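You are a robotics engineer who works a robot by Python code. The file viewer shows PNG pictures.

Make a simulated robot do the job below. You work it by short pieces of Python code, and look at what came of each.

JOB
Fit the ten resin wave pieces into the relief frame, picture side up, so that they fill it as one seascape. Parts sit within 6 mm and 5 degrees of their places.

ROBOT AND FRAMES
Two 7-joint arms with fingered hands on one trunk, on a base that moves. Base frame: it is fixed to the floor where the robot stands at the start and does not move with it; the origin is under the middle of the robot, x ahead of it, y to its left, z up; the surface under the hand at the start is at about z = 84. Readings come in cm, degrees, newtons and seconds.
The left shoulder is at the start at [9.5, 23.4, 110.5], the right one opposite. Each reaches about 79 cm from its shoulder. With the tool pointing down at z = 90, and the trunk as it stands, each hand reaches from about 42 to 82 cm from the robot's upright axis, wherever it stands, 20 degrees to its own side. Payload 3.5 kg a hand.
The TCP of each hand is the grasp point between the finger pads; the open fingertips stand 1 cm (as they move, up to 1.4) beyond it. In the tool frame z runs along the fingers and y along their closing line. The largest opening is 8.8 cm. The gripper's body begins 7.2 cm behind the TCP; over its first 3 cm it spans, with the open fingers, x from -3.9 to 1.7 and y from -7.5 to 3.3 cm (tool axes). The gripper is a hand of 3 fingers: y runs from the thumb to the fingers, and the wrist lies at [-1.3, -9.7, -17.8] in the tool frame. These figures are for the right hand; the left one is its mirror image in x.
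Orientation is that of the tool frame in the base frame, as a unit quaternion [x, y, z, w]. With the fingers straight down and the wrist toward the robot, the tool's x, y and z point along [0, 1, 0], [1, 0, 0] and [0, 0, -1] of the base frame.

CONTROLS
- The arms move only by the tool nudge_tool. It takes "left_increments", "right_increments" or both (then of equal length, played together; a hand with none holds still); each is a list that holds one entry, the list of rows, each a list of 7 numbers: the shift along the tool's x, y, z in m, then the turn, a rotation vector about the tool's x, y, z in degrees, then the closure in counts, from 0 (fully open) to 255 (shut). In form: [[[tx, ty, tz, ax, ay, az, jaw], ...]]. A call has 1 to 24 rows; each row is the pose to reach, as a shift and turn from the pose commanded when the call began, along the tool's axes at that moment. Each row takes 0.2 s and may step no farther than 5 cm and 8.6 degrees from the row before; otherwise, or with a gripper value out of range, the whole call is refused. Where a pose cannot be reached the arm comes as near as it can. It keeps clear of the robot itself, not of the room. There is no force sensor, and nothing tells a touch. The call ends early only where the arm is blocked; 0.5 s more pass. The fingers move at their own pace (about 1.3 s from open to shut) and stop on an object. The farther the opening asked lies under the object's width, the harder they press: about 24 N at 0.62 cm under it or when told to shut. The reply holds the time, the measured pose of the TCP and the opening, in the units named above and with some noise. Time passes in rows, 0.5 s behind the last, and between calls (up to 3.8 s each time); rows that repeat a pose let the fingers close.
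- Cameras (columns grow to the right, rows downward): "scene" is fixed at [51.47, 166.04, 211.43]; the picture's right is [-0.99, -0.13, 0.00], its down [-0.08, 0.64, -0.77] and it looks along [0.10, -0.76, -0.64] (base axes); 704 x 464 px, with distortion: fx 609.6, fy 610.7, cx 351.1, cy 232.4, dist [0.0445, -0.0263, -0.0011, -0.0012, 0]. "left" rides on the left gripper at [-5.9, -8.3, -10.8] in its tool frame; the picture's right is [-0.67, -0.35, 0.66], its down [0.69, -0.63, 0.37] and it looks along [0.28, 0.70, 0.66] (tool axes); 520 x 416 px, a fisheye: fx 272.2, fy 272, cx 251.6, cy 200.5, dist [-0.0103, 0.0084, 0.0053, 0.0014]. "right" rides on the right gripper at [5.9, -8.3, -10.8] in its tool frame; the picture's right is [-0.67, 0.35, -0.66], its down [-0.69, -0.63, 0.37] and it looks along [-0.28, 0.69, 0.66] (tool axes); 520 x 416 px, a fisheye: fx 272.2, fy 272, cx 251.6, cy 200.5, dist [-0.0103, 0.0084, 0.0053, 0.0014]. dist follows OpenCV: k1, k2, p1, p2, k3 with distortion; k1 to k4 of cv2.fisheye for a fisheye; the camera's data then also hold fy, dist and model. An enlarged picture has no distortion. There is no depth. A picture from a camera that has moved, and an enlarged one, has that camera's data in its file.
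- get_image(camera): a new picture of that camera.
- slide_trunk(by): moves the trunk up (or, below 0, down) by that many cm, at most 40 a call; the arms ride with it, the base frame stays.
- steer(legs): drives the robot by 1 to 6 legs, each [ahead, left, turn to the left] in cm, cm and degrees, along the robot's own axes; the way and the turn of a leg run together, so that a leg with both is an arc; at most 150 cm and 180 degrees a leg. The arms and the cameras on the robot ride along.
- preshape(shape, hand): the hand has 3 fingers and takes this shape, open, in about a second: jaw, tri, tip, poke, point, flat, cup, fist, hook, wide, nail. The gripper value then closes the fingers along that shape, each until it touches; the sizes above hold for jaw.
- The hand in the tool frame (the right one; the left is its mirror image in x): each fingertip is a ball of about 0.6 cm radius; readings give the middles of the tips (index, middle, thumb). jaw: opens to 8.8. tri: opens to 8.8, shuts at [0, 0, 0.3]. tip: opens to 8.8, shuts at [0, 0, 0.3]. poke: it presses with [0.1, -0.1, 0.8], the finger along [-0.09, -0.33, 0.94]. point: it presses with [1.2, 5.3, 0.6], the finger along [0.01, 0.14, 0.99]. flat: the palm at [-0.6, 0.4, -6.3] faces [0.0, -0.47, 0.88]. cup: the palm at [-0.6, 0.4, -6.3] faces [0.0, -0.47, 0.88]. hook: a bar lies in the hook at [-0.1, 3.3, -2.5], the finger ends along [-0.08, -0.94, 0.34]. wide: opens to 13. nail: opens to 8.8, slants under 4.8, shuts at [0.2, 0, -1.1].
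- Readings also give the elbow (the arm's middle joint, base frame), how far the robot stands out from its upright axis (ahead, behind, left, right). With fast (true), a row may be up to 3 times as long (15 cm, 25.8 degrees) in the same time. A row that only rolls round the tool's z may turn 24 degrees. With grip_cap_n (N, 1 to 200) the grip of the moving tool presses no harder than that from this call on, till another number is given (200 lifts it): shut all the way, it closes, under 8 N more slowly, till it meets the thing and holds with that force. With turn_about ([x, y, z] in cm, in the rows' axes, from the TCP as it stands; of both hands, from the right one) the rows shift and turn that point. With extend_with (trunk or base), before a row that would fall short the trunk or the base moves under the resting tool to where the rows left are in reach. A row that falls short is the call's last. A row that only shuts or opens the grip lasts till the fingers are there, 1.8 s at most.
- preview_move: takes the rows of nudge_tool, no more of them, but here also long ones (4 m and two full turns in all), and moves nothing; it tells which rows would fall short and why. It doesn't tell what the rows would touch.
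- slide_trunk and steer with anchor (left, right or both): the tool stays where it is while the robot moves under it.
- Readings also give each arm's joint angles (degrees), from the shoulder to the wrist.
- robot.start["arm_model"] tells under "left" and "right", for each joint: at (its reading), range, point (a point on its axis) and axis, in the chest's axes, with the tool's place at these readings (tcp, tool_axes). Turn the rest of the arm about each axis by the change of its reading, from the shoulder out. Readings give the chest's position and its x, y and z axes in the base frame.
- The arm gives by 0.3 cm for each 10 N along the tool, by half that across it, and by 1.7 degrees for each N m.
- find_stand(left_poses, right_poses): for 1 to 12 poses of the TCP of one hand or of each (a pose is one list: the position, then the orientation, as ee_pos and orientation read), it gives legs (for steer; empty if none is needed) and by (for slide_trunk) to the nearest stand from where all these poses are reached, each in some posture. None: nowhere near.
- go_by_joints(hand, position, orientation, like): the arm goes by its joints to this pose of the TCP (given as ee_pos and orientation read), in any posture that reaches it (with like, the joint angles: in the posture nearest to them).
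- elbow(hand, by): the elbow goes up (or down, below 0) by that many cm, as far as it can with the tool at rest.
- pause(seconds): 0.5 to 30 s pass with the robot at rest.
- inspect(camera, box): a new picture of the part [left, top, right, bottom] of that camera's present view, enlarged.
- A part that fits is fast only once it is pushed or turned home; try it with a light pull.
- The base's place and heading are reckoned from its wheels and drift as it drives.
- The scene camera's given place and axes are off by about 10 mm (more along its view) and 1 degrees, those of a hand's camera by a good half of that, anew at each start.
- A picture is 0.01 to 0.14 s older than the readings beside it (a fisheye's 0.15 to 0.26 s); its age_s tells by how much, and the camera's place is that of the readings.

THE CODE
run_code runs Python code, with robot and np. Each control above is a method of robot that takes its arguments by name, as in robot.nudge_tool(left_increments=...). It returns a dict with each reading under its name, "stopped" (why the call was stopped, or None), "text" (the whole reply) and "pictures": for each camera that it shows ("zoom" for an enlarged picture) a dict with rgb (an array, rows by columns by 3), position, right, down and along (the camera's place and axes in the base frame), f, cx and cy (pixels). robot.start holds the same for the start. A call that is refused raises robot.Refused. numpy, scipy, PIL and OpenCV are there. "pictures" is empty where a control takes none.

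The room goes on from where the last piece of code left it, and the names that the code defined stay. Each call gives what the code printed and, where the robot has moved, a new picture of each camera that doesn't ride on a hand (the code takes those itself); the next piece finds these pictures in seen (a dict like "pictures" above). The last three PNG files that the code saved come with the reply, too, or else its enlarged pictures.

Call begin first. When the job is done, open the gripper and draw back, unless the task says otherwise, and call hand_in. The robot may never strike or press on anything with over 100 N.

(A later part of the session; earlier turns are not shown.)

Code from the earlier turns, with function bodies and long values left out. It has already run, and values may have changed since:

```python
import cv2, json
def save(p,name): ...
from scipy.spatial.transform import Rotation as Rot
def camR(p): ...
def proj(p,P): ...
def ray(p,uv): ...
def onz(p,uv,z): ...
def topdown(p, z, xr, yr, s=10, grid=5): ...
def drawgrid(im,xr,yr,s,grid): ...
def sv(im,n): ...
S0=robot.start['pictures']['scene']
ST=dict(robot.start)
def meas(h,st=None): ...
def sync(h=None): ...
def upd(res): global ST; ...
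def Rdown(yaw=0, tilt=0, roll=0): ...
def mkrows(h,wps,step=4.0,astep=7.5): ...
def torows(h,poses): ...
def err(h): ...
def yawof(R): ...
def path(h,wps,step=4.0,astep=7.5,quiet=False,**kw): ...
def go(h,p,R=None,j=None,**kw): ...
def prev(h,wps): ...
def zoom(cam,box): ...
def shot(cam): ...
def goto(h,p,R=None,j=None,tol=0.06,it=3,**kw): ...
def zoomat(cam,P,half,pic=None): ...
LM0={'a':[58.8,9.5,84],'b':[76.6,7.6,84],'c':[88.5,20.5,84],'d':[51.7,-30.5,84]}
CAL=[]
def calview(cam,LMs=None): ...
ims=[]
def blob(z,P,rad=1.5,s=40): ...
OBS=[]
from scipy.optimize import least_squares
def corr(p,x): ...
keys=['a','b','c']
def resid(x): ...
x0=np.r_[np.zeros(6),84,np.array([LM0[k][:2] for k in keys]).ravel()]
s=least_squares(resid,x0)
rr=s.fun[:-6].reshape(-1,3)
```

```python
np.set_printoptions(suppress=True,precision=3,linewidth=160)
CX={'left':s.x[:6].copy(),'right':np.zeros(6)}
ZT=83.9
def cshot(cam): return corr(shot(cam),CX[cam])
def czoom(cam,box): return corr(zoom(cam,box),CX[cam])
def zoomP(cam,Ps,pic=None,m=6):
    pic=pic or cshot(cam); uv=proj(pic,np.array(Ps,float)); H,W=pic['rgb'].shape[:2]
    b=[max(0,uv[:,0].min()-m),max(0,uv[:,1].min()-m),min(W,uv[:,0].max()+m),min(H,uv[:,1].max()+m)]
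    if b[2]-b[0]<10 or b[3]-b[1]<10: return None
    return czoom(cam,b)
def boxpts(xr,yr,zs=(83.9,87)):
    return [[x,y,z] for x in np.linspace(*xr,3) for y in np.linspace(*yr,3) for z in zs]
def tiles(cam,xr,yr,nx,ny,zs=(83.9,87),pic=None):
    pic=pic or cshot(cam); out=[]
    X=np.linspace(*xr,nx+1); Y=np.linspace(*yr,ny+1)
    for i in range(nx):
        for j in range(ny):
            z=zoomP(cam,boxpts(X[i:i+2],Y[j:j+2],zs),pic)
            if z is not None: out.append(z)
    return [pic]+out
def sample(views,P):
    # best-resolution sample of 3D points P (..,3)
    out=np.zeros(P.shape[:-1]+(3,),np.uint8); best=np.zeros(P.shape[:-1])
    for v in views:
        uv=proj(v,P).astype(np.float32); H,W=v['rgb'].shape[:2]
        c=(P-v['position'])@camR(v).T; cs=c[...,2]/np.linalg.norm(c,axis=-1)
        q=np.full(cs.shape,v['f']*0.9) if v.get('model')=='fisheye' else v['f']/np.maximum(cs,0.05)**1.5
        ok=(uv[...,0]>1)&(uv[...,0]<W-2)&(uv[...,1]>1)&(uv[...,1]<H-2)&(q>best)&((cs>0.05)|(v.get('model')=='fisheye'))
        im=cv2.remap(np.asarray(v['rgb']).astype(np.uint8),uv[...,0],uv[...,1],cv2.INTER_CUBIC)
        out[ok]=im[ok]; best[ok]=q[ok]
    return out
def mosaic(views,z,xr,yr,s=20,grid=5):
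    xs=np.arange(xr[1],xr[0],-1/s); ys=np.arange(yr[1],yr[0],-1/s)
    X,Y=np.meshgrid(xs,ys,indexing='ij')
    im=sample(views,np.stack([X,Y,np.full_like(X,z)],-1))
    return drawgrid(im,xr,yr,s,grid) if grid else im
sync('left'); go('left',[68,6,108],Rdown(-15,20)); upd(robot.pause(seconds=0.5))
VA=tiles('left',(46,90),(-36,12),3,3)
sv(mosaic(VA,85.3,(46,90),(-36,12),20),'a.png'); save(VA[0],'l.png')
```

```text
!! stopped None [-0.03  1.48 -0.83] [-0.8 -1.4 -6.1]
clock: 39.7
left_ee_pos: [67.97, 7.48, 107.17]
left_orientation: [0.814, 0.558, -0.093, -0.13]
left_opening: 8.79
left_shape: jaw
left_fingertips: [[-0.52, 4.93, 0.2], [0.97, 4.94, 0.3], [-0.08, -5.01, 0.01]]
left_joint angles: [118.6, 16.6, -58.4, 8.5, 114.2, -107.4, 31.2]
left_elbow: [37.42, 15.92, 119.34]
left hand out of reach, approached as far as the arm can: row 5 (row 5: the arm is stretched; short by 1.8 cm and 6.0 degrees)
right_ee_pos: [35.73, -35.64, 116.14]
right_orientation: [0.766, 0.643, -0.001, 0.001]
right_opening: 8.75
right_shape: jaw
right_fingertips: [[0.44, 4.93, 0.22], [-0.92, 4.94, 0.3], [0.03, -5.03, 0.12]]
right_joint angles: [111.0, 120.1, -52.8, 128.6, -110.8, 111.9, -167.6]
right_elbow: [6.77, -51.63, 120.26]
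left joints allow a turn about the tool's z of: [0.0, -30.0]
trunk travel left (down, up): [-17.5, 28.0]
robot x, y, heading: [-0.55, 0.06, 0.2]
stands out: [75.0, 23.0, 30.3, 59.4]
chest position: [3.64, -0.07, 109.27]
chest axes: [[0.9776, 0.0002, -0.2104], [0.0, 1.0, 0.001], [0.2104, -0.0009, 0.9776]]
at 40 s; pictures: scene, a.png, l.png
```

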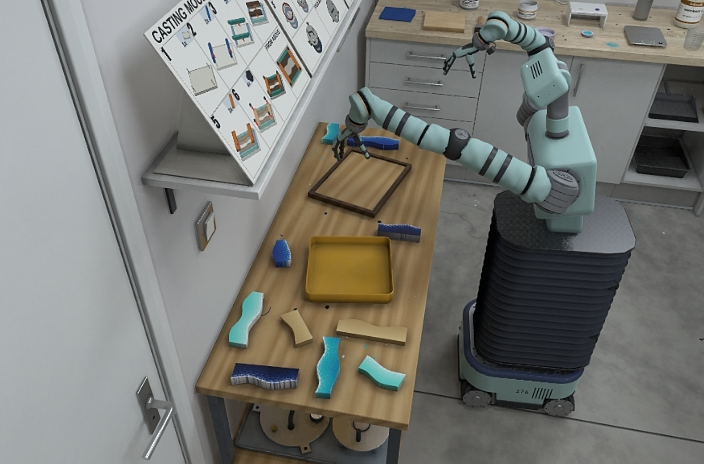

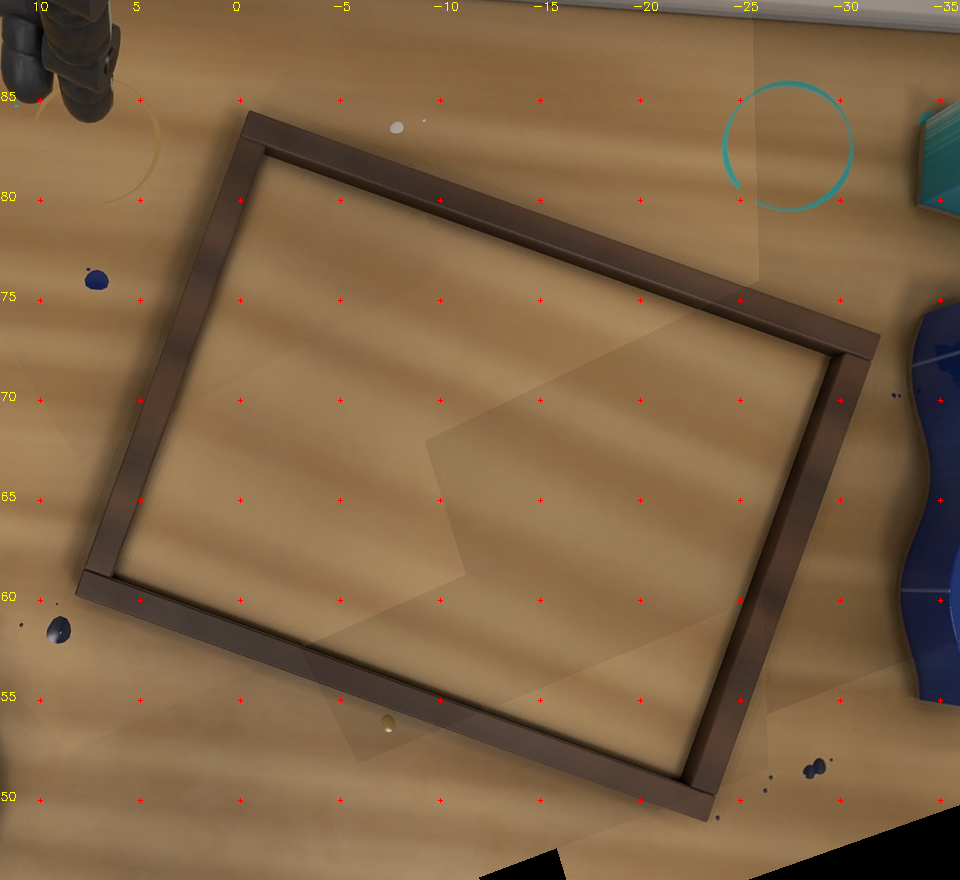

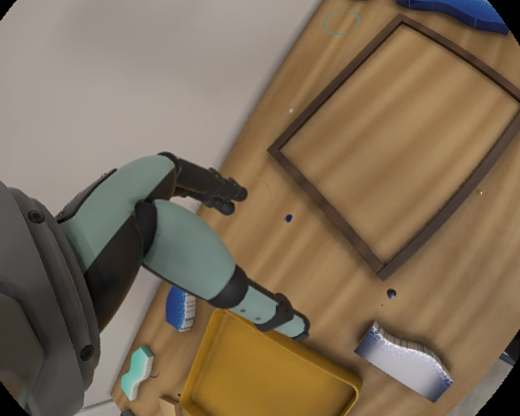

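```python
def safe(h,p,R,fine=False,**kw):
    sync(h); tx=prev(h,[(p,R)])
    if 'every row' not in tx: print('NOT',tx.split('\n')[0]); return False
    return goto(h,p,R,**kw) if fine else go(h,p,R,**kw)
safe('left',[58,-16,104],Rdown(-10,0)); upd(robot.pause(seconds=0.5))
VB=tiles('left',(46,90),(-52,12),3,4)
sv(mosaic(VB,85.3,(46,90),(-52,12),20),'a.png'); save(VB[0],'l.png')
print(onz(S0,[[462,375],[470,300],[460,340]],12), onz(S0,[[478,350]],40), onz(S0,[[492,235]],85))
```

```text
left at [57.91, -15.83, 104.5] yaw -10.1 err [-0.09  0.17  0.5 ] [ 0.1  0.1 -0.1] open 8.79 t 42.6
[[ 26.833  12.014  12.   ]
 [ 22.795 -29.683  12.   ]
 [ 27.448  -5.862  12.   ]] [[24.537 22.036 40.   ]] [[25.724 12.172 85.   ]]
at 43 s; pictures: scene, a.png, l.png
```

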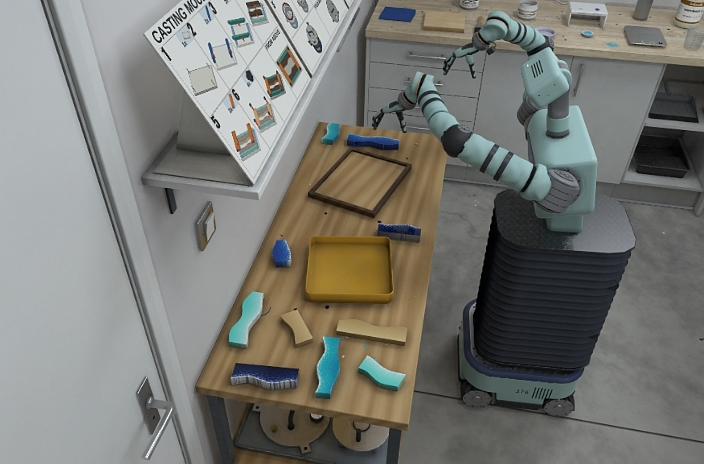

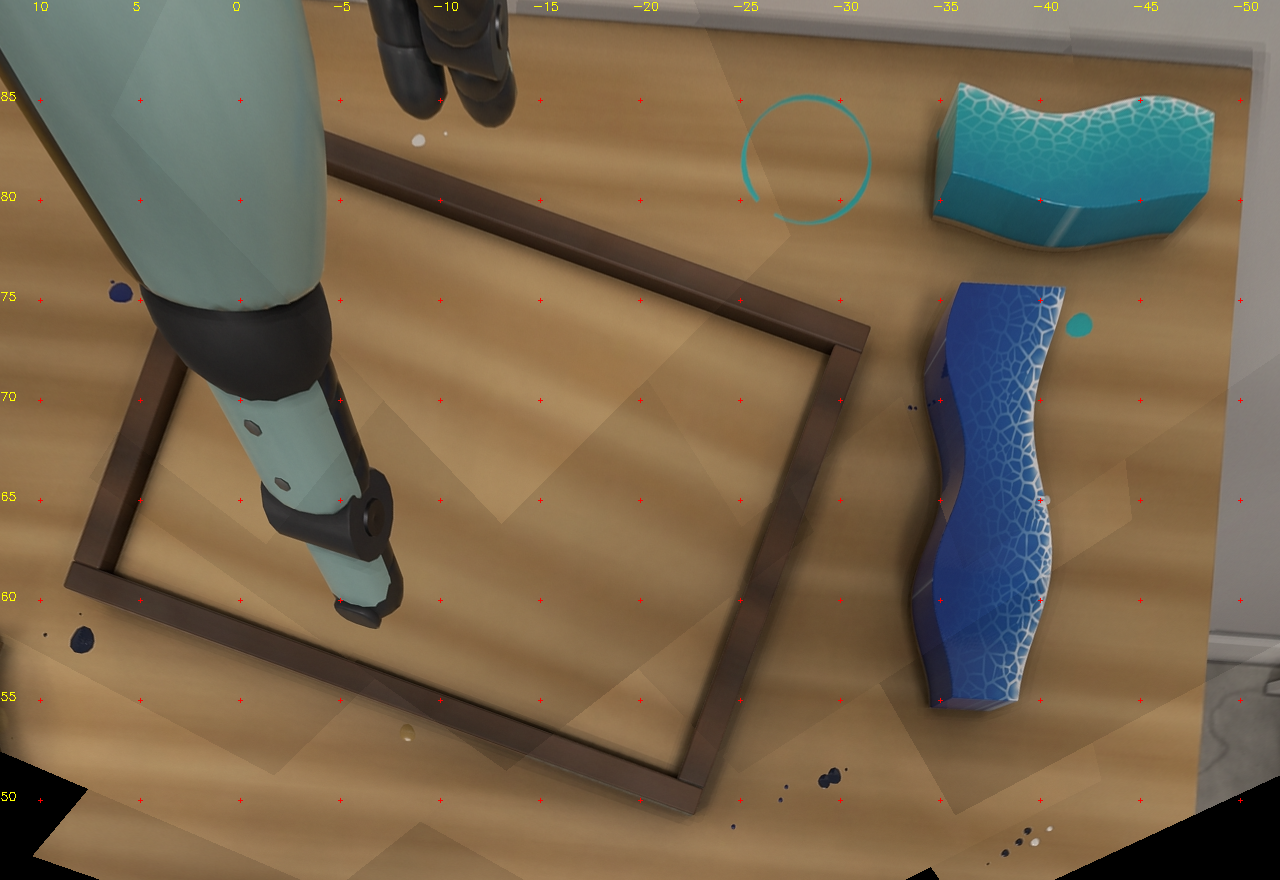

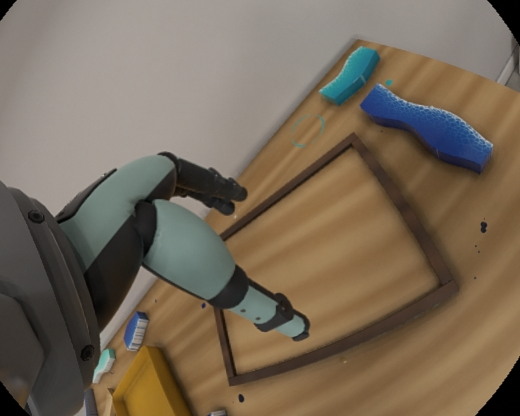

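```python
def hp(im,sig=6):
    g=im.astype(np.float32); return g-cv2.GaussianBlur(g,(0,0),sig)
def sweep(V1,V2,xr,yr,zs,s=25,mask=None):
    out=[]
    for z in zs:
        a=hp(mosaic(V1,z,xr,yr,s,0)); b=hp(mosaic(V2,z,xr,yr,s,0))
        out.append((a*b).sum()/np.sqrt((a*a).sum()*(b*b).sum()))
    return np.array(out)
zs=np.arange(83.5,88,0.1)
for nm,xr,yr in [('bluelong',(57,72),(-39,-35.5)),('teal',(80.5,83),(-45,-37)),('drops',(49,53),(-31,-26))]:
    o=sweep(VA,VB,xr,yr,zs); print(nm,zs[o.argmax()].round(2),o.max().round(2))
ims=[]
for V in (VA,VB):
    ims.append(np.hstack([mosaic(V,85.7,(x-3,x+3),(y-3,y+3),50,1) for x,y in [(61,6.5),(83,-1.5),(72.5,-30),(50.7,-22.3)]]))
sv(np.vstack(ims),'a.png'); print(VA[0]['position'],VB[0]['position'])
```

```text
bluelong 86.7 0.76
teal 86.3 0.87
drops 84.0 0.87
[ 61.148   3.419 120.964] [ 48.163 -20.36  116.037]
at 43 s; pictures: a.png
```

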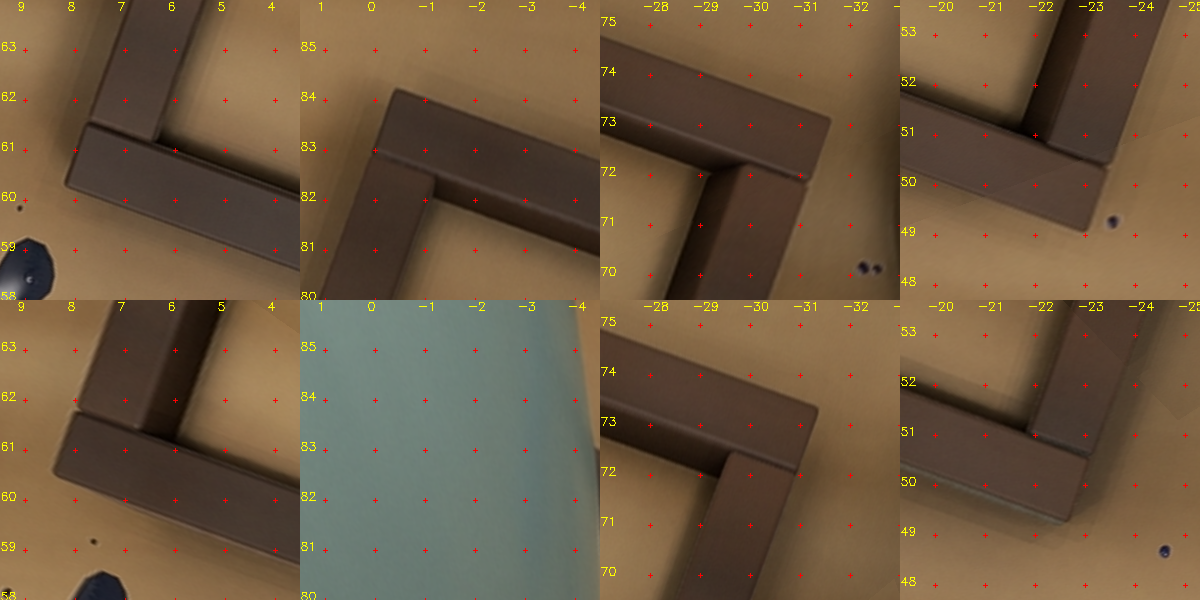

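```python
print(robot.find_stand(left_poses=[[80,-6,88,*Rot.from_matrix(Rdown(-20)).as_quat()],[72,-24,88,*Rot.from_matrix(Rdown(-20)).as_quat()],[55,-20,88,*Rot.from_matrix(Rdown(-20)).as_quat()],[61,0,88,*Rot.from_matrix(Rdown(-20)).as_quat()]])['text'])
print(robot.find_stand(left_poses=[[92,58,86,*Rot.from_matrix(Rdown(0)).as_quat()]])['text'])
safe('left',[60,-22,98],Rdown(-45,0)); upd(robot.pause(seconds=0.5))
VC=tiles('left',(52,88),(-50,-30),3,2)
sv(np.hstack([mosaic(V,86.5,(50,88),(-52,-30),22) for V in (VB,VC)]),'a.png'); save(VC[0],'l.png')
for nm,xr,yr in [('bluelong',(57,72),(-38.5,-35.5)),('teal',(80.5,83),(-45,-37))]:
    for V1,V2 in [(VA,VC),(VB,VC)]:
        o=sweep(V1,V2,xr,yr,zs); print(nm,zs[o.argmax()].round(2),o.max().round(2))
```

```text
legs: [[7.5, -7.5, 0.0], [0.0, 0.0, -15.0]]
by: -10.0
legs: [[15.0, 37.5, 0.0], [0.0, 0.0, -15.0]]
by: -10.0
left at [59.92, -21.92, 97.45] yaw -45.1 err [-0.08  0.08 -0.55] [-0.2 -0.2 -0.1] open 8.79 t 44.8
bluelong 87.0 0.12
bluelong 85.9 0.82
teal 85.3 0.08
teal 85.2 0.76
at 45 s; pictures: scene, a.png, l.png
```

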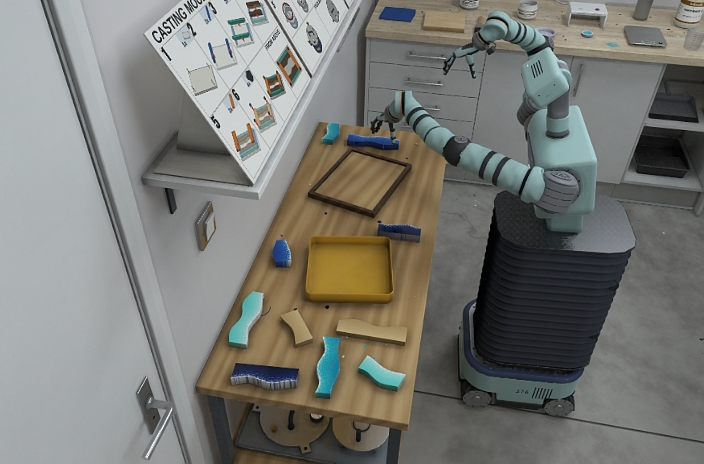

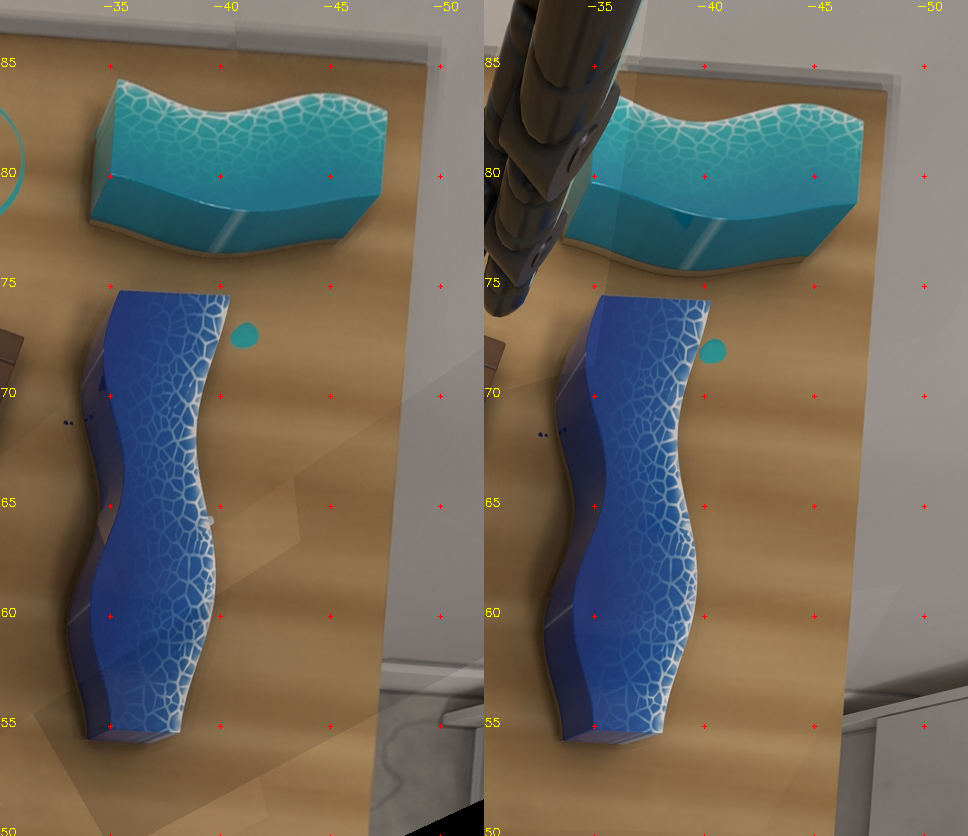

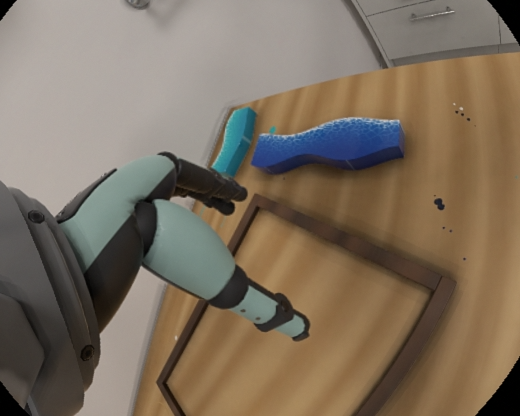

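```python
def uncorr_views(V,x):
    out=[]
    for q in V:
        p=dict(q); R2=camR(q); R=Rot.from_rotvec(np.radians(x[3:6])).as_matrix().T@R2
        p['position']=q['position']-R.T@x[:3]; p['right'],p['down'],p['along']=R; out.append(p)
    return out
RAW=[[v['pic']]+list(v['z'].values()) for v in CAL]+[uncorr_views(V,CX['left']) for V in (VA,VB,VC)]
def cv_(V,x): return [corr(p,x) for p in V]
def patch(V,P,r,s=25): return mosaic(V,P[2],(P[0]-r,P[0]+r-1e-6),(P[1]-r,P[1]+r-1e-6),s,0)
def match(ref,V,P,r,sr=1.2,s=25):
    im=patch(V,P,r+sr,s)
    a=hp(cv2.GaussianBlur(im,(0,0),1.2),10); b=hp(cv2.GaussianBlur(ref,(0,0),1.2),10)
    c=cv2.matchTemplate(a,b,cv2.TM_CCOEFF_NORMED); i,j=np.unravel_index(c.argmax(),c.shape)
    if not(0<i<c.shape[0]-1 and 0<j<c.shape[1]-1): return None,0
    di=0.5*(c[i-1,j]-c[i+1,j])/(c[i-1,j]-2*c[i,j]+c[i+1,j]); dj=0.5*(c[i,j-1]-c[i,j+1])/(c[i,j-1]-2*c[i,j]+c[i,j+1])
    return np.array([P[0]+sr-(i+di)/s,P[1]+sr-(j+dj)/s,P[2]]),c[i,j]
# landmark: name -> (P, radius, refview, zgroup)
LMS={'a':([58.48,9.24,83.9],1.0,14,0),'b':([76.67,7.26,83.9],1.0,14,0),'c':([88.83,20.35,83.9],0.8,1,0),
 'd':([51.2,-29.8,83.9],1.0,15,0),'w':([84.7,-8.3,83.9],0.6,14,0),'t':([75.0,-43.0,83.9],0.8,15,0),'y':([53.6,-7.8,83.9],0.6,14,0),
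 'm':([47.6,-40.2,83.9],1.2,15,0),'e':([50.4,-27.5,83.9],0.6,15,0),'ring':([83.8,-28.7,83.9],3.6,14,0),
 'p1':([70,-37.5,86.5],1.0,15,1),'p2':([61,-38.2,86.5],1.0,15,1),'p3':([56,-37,86.5],1.0,15,1),'p4':([82,-44.5,86.5],1.0,15,1),'p5':([81.8,-40,86.5],1.0,15,1)}
VV=[cv_(V,CX['left']) for V in RAW]
REF={k:patch(VV[v[2]],v[0],v[1]) for k,v in LMS.items()}
sv(np.hstack([cv2.resize(REF[k],(80,80)) for k in REF]),'a.png')
OB=[]
for i,V in enumerate(VV):
    line=[]
    for k,(P,r_,_,g) in LMS.items():
        Q,c=match(REF[k],V,P,r_)
        if c>0.8:
            d=Q-V[0]['position']; d/=np.linalg.norm(d); OB.append((i,k,camR(V[0])@d,c)); line.append('%s(%.2f,%.2f|%.2f)'%(k,Q[0]-P[0],Q[1]-P[1],c))
    print(i,' '.join(line))
```

```text
0 a(0.02,-0.00|0.82) b(0.02,-0.05|0.99) w(0.20,-0.00|0.83)
1 a(0.07,-0.03|0.83) b(0.11,-0.07|0.99) c(-0.00,-0.00|1.00) w(0.43,-0.27|0.82)
2 a(0.11,-0.04|0.83) b(0.13,-0.06|0.99)
3 a(0.06,-0.10|0.83) b(0.07,-0.08|0.99)
4 a(0.11,-0.01|0.92) b(0.11,-0.00|0.99) w(0.20,-0.02|0.91) y(0.21,0.07|0.88)
5 a(0.07,-0.12|0.83) b(0.10,-0.11|0.99) c(-0.01,-0.09|0.99) w(0.20,-0.04|0.86)
6 b(0.10,-0.09|0.99) c(-0.03,-0.08|0.99) w(0.24,0.03|0.90) y(0.26,0.14|0.85)
7 a(0.06,-0.00|0.84) b(0.02,-0.07|0.99) c(-0.14,-0.15|0.98)
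8 c(-0.34,-0.71|0.98) w(-0.04,-0.37|0.87) y(0.20,-0.09|0.83)
9 b(0.14,-0.06|0.98) c(-0.00,-0.10|0.98) d(0.07,-0.01|0.98) y(0.24,0.23|0.86) e(0.08,-0.01|0.98) p3(0.09,-0.08|0.87)
10 a(0.01,-0.10|0.82) d(-0.02,0.04|0.98) w(0.09,-0.07|0.88) t(0.03,0.01|0.82) y(0.20,0.11|0.83) e(-0.03,0.05|0.98)
11 b(0.04,-0.05|0.99) w(0.08,-0.01|0.94)
12 a(0.01,-0.10|0.82) b(-0.02,-0.12|0.99)
13 a(-0.01,-0.05|0.84) b(-0.01,-0.05|0.99) w(0.06,-0.17|0.86)
14 a(-0.00,0.00|0.99) b(0.00,0.00|1.00) d(-0.04,-0.09|0.98) w(-0.02,0.00|0.97) y(-0.00,0.00|0.98) e(-0.04,-0.09|0.98) ring(0.00,0.00|0.99) p1(-0.05,-0.07|0.83) p2(-0.06,-0.12|0.81) p4(0.09,0.16|0.86) p5(0.10,0.16|0.87)
15 a(0.04,-0.10|0.83) b(0.02,-0.15|0.90) c(-0.09,-0.19|0.97) d(-0.00,-0.00|1.00) w(0.04,-0.11|0.97) t(-0.02,0.01|0.97) y(0.07,0.02|0.94) m(0.00,-0.00|0.99) e(0.00,0.00|1.00) ring(0.03,-0.08|0.97) p1(0.00,0.00|0.86) p2(0.00,0.00|0.87) p3(0.00,0.00|0.89) p4(-0.00,-0.00|0.90) p5(-0.00,-0.00|0.89)
16 d(-0.00,0.03|0.99) w(-0.23,-0.26|0.81) t(-0.26,0.17|0.90) m(0.04,0.00|0.97) e(0.04,-0.03|0.94) p1(-0.16,0.13|0.83) p2(-0.07,0.10|0.81) p3(-0.02,0.07|0.85) p4(-0.44,0.30|0.87) p5(-0.43,0.24|0.86)
at 45 s; pictures: a.png
```

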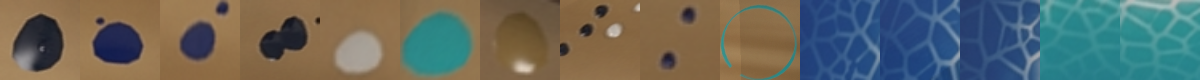

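```python
names=list(LMS); nv=len(RAW)
def BA(spos=0.05,sang=0.15):
    def unpack(x):
        return x[:6],x[6:8],x[8:8+2*len(names)].reshape(-1,2),x[8+2*len(names):].reshape(-1,6)
    def res(x):
        m,zg,L,pv=unpack(x); cams=[corr(corr(RAW[i][0],m),pv[i]) for i in range(nv)]; Rs=[camR(c) for c in cams]; out=[]
        for i,k,dc,c in OB:
            j=names.index(k); P=np.r_[L[j],zg[LMS[k][3]]]; v=Rs[i]@(P-cams[i]['position']); v/=np.linalg.norm(v)
            w=1/0.0008 if k not in('w','y','a') else 1/0.002
            out+=list((v-dc)*w)
        return np.r_[out,m[:3]/0.6,m[3:]/0.6,(pv[:,:3]/spos).ravel(),(pv[:,3:]/sang).ravel()]
    x0=np.r_[CX['left'],83.9,86.5,np.array([LMS[k][0][:2] for k in names]).ravel(),np.zeros(6*nv)]
    s=least_squares(res,x0,loss='soft_l1'); return unpack(s.x),s
(m,zg,L,pv),s2=BA()
print(m,zg); print(pv.round(2)); print(np.abs(s2.fun[:3*len(OB)]).mean()); print(dict(zip(names,L.round(2).tolist())))
print(np.sqrt(np.diag(np.linalg.inv(s2.jac.T@s2.jac)))[:8])
```

```text
[-0.05  -0.189 -0.993  0.038  0.105  0.328] [83.909 86.49 ]
[[ 0.01 -0.01  0.   -0.05 -0.07 -0.01]
 [ 0.01 -0.01 -0.    0.01 -0.03 -0.03]
 [ 0.01  0.    0.    0.03 -0.09  0.  ]
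 [ 0.01  0.01 -0.    0.05 -0.05 -0.  ]
 [ 0.01 -0.   -0.01 -0.02 -0.07 -0.  ]
 [-0.02  0.01 -0.    0.01  0.02 -0.03]
 [ 0.01  0.01 -0.02  0.03 -0.05 -0.04]
 [-0.01 -0.01 -0.01 -0.    0.05  0.05]
 [-0.02  0.02 -0.02  0.17  0.2  -0.09]
 [ 0.05 -0.01  0.03  0.02 -0.08  0.03]
 [ 0.01 -0.03  0.01 -0.02 -0.05  0.07]
 [-0.02 -0.01 -0.   -0.06  0.06  0.01]
 [-0.04  0.01  0.02  0.05  0.15 -0.04]
 [-0.01 -0.    0.01  0.03  0.04  0.01]
 [ 0.   -0.    0.01 -0.12  0.02  0.01]
 [-0.01  0.01  0.04 -0.03 -0.07  0.06]
 [-0.01  0.01 -0.09 -0.06  0.18  0.  ]]
0.2518442563233018
{'a': [58.53, 9.2], 'b': [76.78, 7.22], 'c': [88.92, 20.4], 'd': [51.22, -29.8], 'w': [84.88, -8.35], 't': [75.02, -42.99], 'y': [53.77, -7.71], 'm': [47.66, -40.2], 'e': [50.43, -27.52], 'ring': [83.88, -28.77], 'p1': [70.03, -37.51], 'p2': [61.01, -38.21], 'p3': [56.02, -37.01], 'p4': [82.07, -44.49], 'p5': [81.88, -39.99]}
[0.121 0.091 0.115 0.107 0.098 0.114 0.161 0.171]
at 45 s; pictures: none, as the robot has not moved
```

```python
CX['left']=m.copy(); ZP=86.5
VV=[[corr(corr(p,m),pv[i]) for p in RAW[i]] for i in range(nv)]
VA,VB,VC=VV[14:17]
LMW={k:np.r_[L[j],zg[LMS[k][3]]] for j,k in enumerate(names)}
safe('left',[58,0,104],Rdown(-10,0)); safe('left',[57,30,105],Rdown(-10,15)); upd(robot.pause(seconds=0.5))
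VD=tiles('left',(44,62),(10,22),2,1)
sv(mosaic(VD,ZP,(42,66),(5,27),30),'a.png'); save(VD[0],'l.png')
safe('right',[38,-25,112],Rdown(0))
print(ST['stands out'])
```

```text
left at [58.37, 0.15, 104.13] yaw -10.0 err [0.37 0.15 0.13] [0. 0. 0.] open 8.79 t 47.0
left at [56.61, 29.81, 105.11] yaw -10.3 err [-0.39 -0.19  0.11] [-0.4 -0.3 -0.2] open 8.79 t 49.6
right at [37.94, -25.3, 111.75] yaw 0.0 err [-0.06 -0.3  -0.25] [-0. -0. -0.] open 8.75 t 51.9
[63.9, 23.0, 53.0, 57.6]
at 52 s; pictures: scene, a.png, l.png
```

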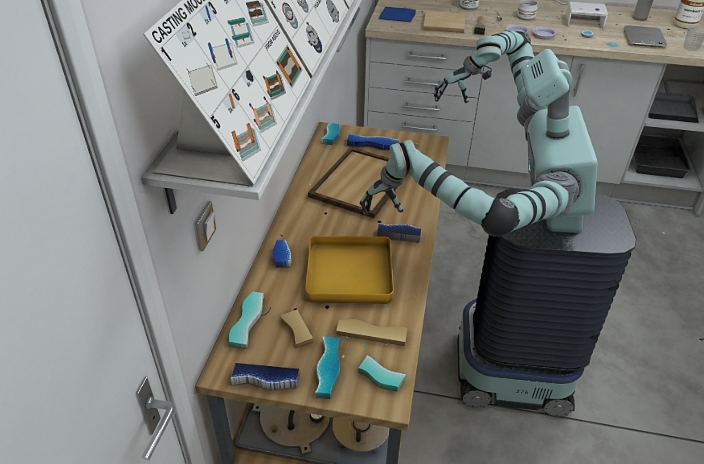

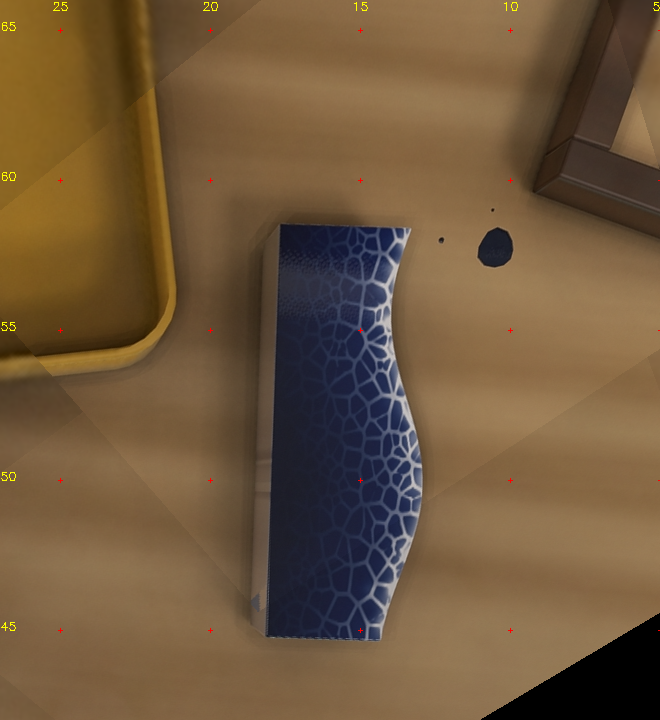

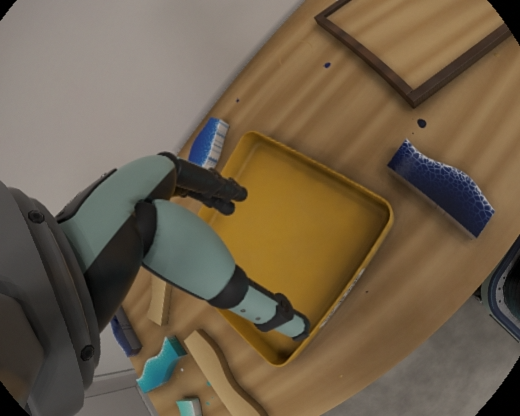

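```python
def steer(legs,**kw):
    res=upd(robot.steer(legs=legs,**kw)); sync(); print('steer',res['stopped'],ST['robot x, y, heading'],'t',ST['clock']); return res
def trunk(by,**kw):
    res=upd(robot.slide_trunk(by=by,**kw)); sync(); print('trunk',res['stopped'],ST['chest position'],ST['chest axes'][0],ST['left_ee_pos'],ST['right_ee_pos']); return res
res=steer([[7,45,0]]); print(res['text'])
save(cshot('left'),'l.png'); save(shot('right'),'r.png')
```

```text
steer None [6.93, 44.48, -0.3] t 55.2
clock: 55.2
left_ee_pos: [63.45, 73.9, 105.06]
left_orientation: [0.763, 0.634, -0.083, -0.098]
left_opening: 8.79
left_shape: jaw
left_fingertips: [[-0.52, 4.93, 0.2], [0.97, 4.94, 0.3], [-0.08, -5.01, 0.01]]
left_joint angles: [102.2, 79.0, -70.3, 90.4, 124.8, -97.0, 55.4]
left_elbow: [34.7, 90.3, 118.71]
right_ee_pos: [44.6, 18.99, 111.87]
right_orientation: [0.709, 0.706, -0.001, 0.0]
right_opening: 8.75
right_shape: jaw
right_fingertips: [[0.44, 4.93, 0.22], [-0.92, 4.94, 0.3], [0.03, -5.03, 0.12]]
right_joint angles: [110.0, 103.6, -54.0, 137.8, -112.9, 104.7, -148.8]
right_elbow: [21.79, -6.43, 121.52]
trunk travel left (down, up): [-17.5, 28.0]
robot x, y, heading: [6.93, 44.48, -0.3]
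stands out: [63.9, 23.3, 53.0, 57.6]
chest position: [10.36, 44.43, 109.4]
chest axes: [[0.9781, -0.0054, -0.208], [0.0055, 1.0, 0.0], [0.208, -0.0011, 0.9781]]
at 55 s; pictures: scene, l.png, r.png
```

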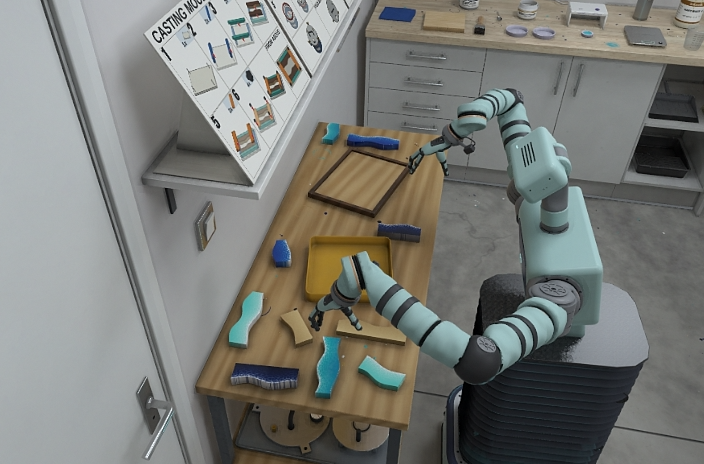

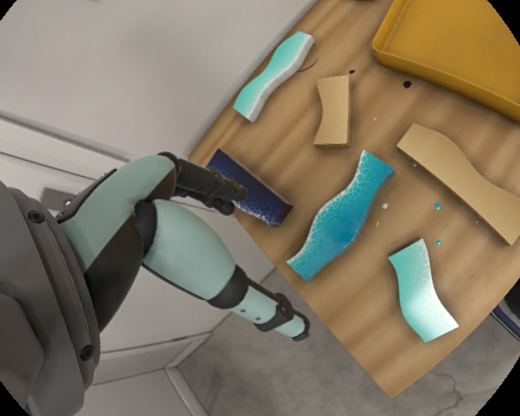

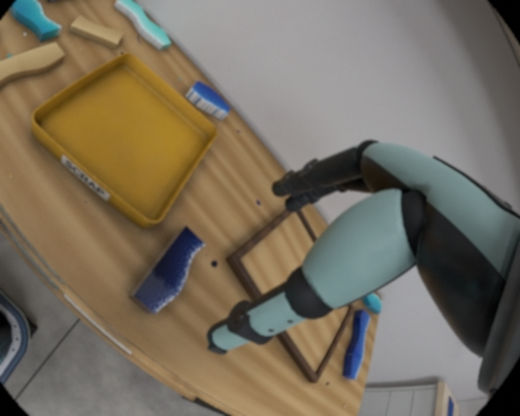

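```python
safe('left',[60,78,104],Rdown(-10,10)); upd(robot.pause(seconds=0.5))
VE=tiles('left',(45,76),(50,82),3,3)
sv(mosaic(VE,ZP,(42,78),(46,86),25),'a.png')
safe('left',[80,80,102],Rdown(5,8)); upd(robot.pause(seconds=0.5))
VF=tiles('left',(70,98),(46,82),3,3)
sv(mosaic(VF,ZP,(66,102),(44,86),25),'b.png'); save(VF[0],'l.png')
```

```text
left at [60.18, 78.03, 104.22] yaw -10.1 err [0.18 0.03 0.22] [-0.  -0.1 -0.1] open 8.79 t 56.1
left at [80.1, 80.1, 101.87] yaw 5.2 err [ 0.1   0.1  -0.13] [0.1 0.  0.2] open 8.79 t 58.9
at 59 s; pictures: scene, a.png, b.png, l.png
```

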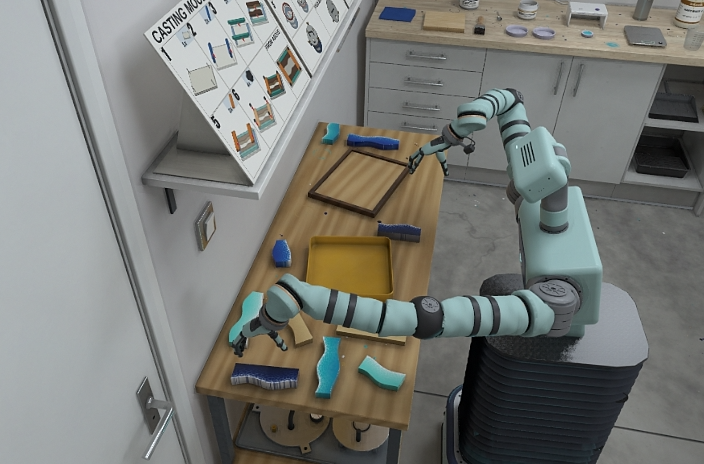

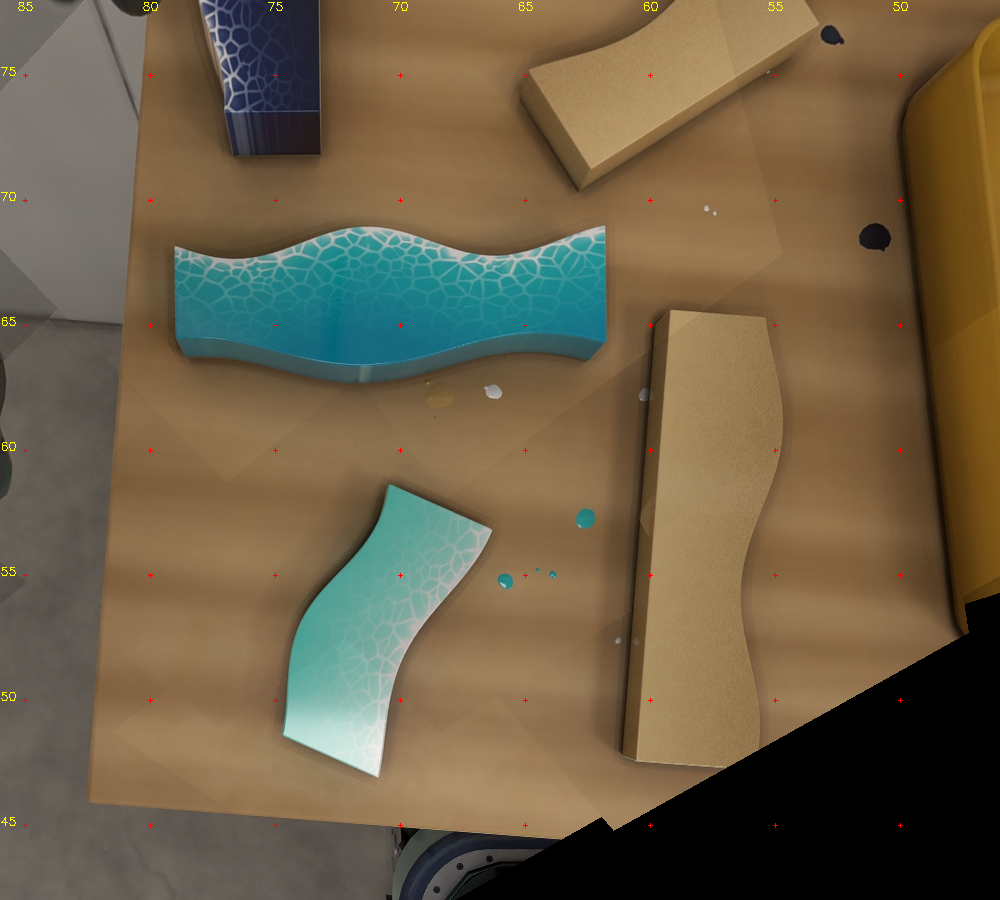

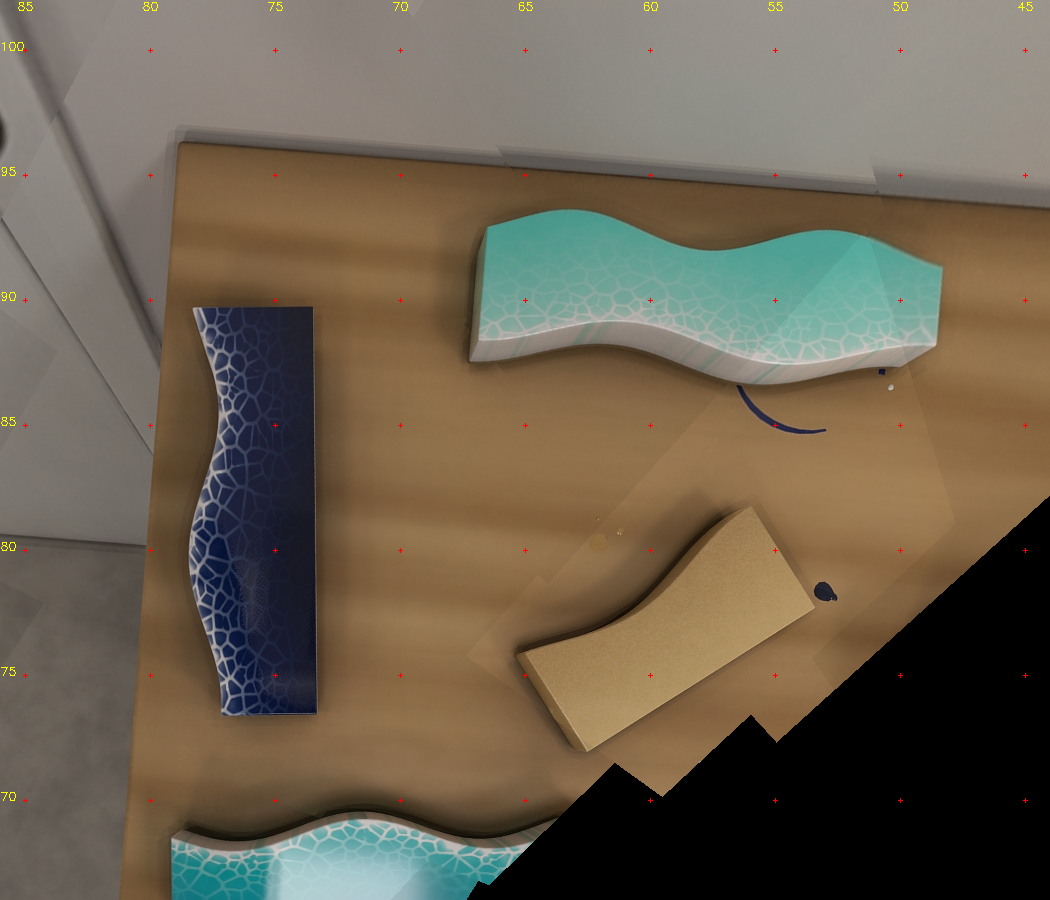

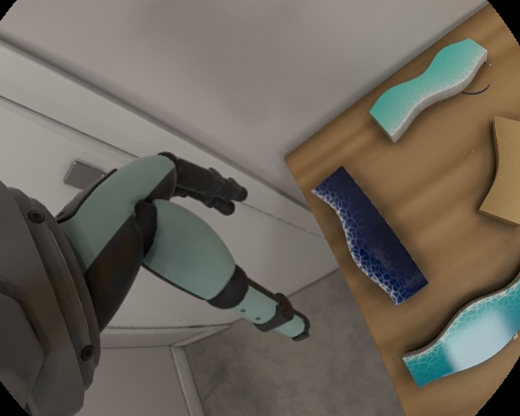

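```python
safe('left',[84,62,101],Rdown(0,5)); upd(robot.pause(seconds=0.5))
VG=tiles('left',(84,96),(46,69),1,2)
safe('left',[82,38,102],Rdown(0,5)); upd(robot.pause(seconds=0.5))
VH=tiles('left',(80,92),(19,37),1,2)
sv(np.hstack([mosaic(VG,ZP,(76,100),(44,70),25),mosaic(VH,ZP,(76,100),(16,40),25)]),'a.png')
safe('left',[66,66,104],Rdown(-25,5)); upd(robot.pause(seconds=0.5))
VI=tiles('left',(45,84),(51,67),3,1)
sv(mosaic(VI,ZP,(42,86),(46,76),22),'b.png'); save(VI[0],'l.png')
```

```text
NOT left hand would fall short: row 1 (row 1: the arm is stretched; short by 4.9 cm and 2.0 degrees; the last pose is in reach with the trunk moved by -5.0 cm; with extend_with the robot looks for a place from which the rows are in reach)
NOT left hand would fall short: row 1 (row 1: the arm is stretched; short by 16.3 cm and 2.0 degrees; no clear posture reaches the last pose from here; it does with the base 20.0 cm ahead and 0.0 to the left; with extend_with the robot looks for a place from which the rows are in reach)
left at [65.95, 66.16, 103.9] yaw -24.9 err [-0.05  0.16 -0.1 ] [-0.1  0.   0.1] open 8.79 t 62.8
at 63 s; pictures: scene, a.png, b.png, l.png
```

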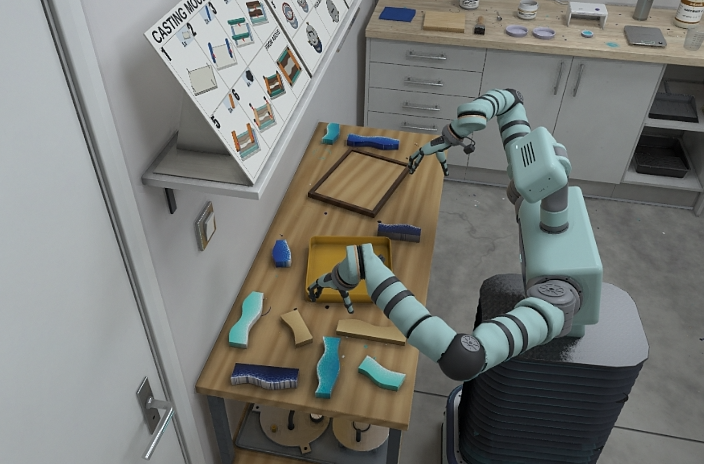

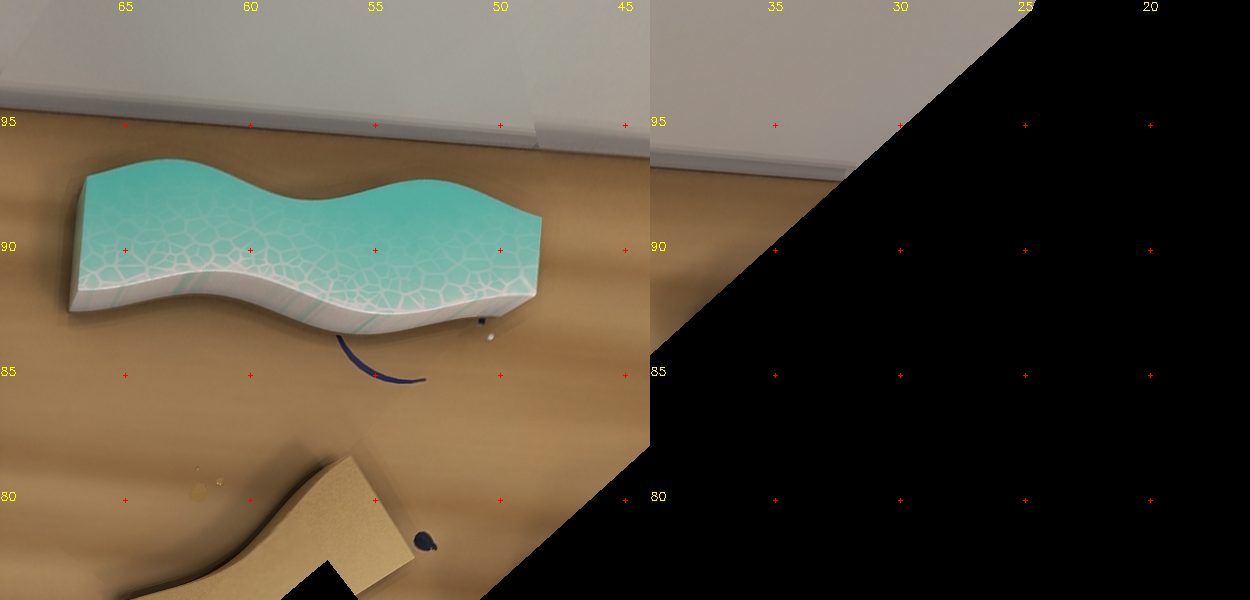

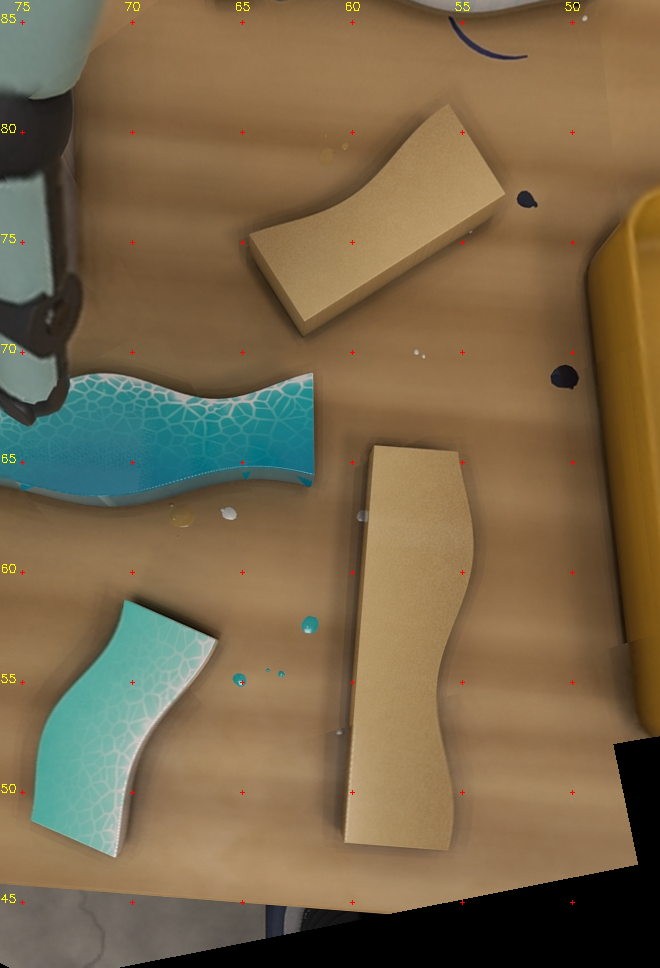

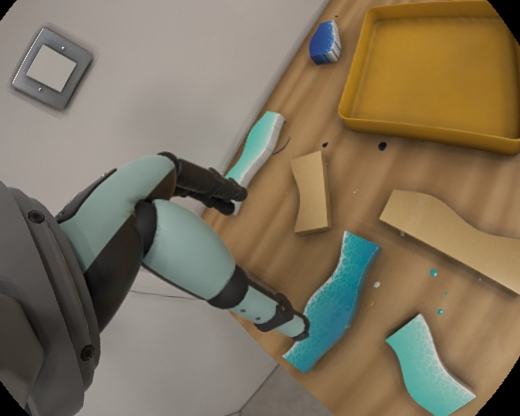

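```python
res=trunk(-10,anchor='both'); print(res['text'])
safe('left',[76,40,103],Rdown(-5,0)); upd(robot.pause(seconds=0.5))
VH=tiles('left',(80,92),(19,37),1,2)
sv(mosaic(VH,ZP,(76,100),(16,40),30),'a.png'); save(VH[0],'l.png')
```

```text
trunk None [15.38, 44.43, 97.82] [0.9278, -0.0051, -0.3732] [65.82, 66.11, 103.98] [44.58, 19.09, 111.9]
clock: 65.6
left_ee_pos: [65.82, 66.11, 103.98]
left_orientation: [0.842, 0.537, -0.023, -0.036]
left_opening: 8.79
left_shape: jaw
left_fingertips: [[-0.52, 4.93, 0.2], [0.97, 4.94, 0.3], [-0.08, -5.01, 0.01]]
left_joint angles: [122.3, 78.3, -62.0, 93.4, 131.9, -104.1, 55.4]
left_elbow: [40.35, 88.39, 109.61]
right_ee_pos: [44.58, 19.09, 111.9]
right_orientation: [0.709, 0.706, 0.0, 0.001]
right_opening: 8.75
right_shape: jaw
right_fingertips: [[0.44, 4.93, 0.22], [-0.92, 4.94, 0.3], [0.03, -5.03, 0.12]]
right_joint angles: [143.8, 97.0, -52.9, 121.8, -122.9, 142.5, -172.9]
right_elbow: [29.33, -4.73, 112.62]
trunk travel left (down, up): [-7.5, 38.0]
robot x, y, heading: [6.93, 44.47, -0.3]
stands out: [65.7, 24.4, 50.9, 55.6]
chest position: [15.38, 44.43, 97.82]
chest axes: [[0.9278, -0.0051, -0.3732], [0.0055, 1.0, 0.0001], [0.3731, -0.0022, 0.9278]]
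left at [76.14, 39.88, 102.8] yaw -5.5 err [ 0.14 -0.12 -0.2 ] [ 0.1  0.1 -0.5] open 8.79 t 68.4
at 69 s; pictures: scene, a.png, l.png
```

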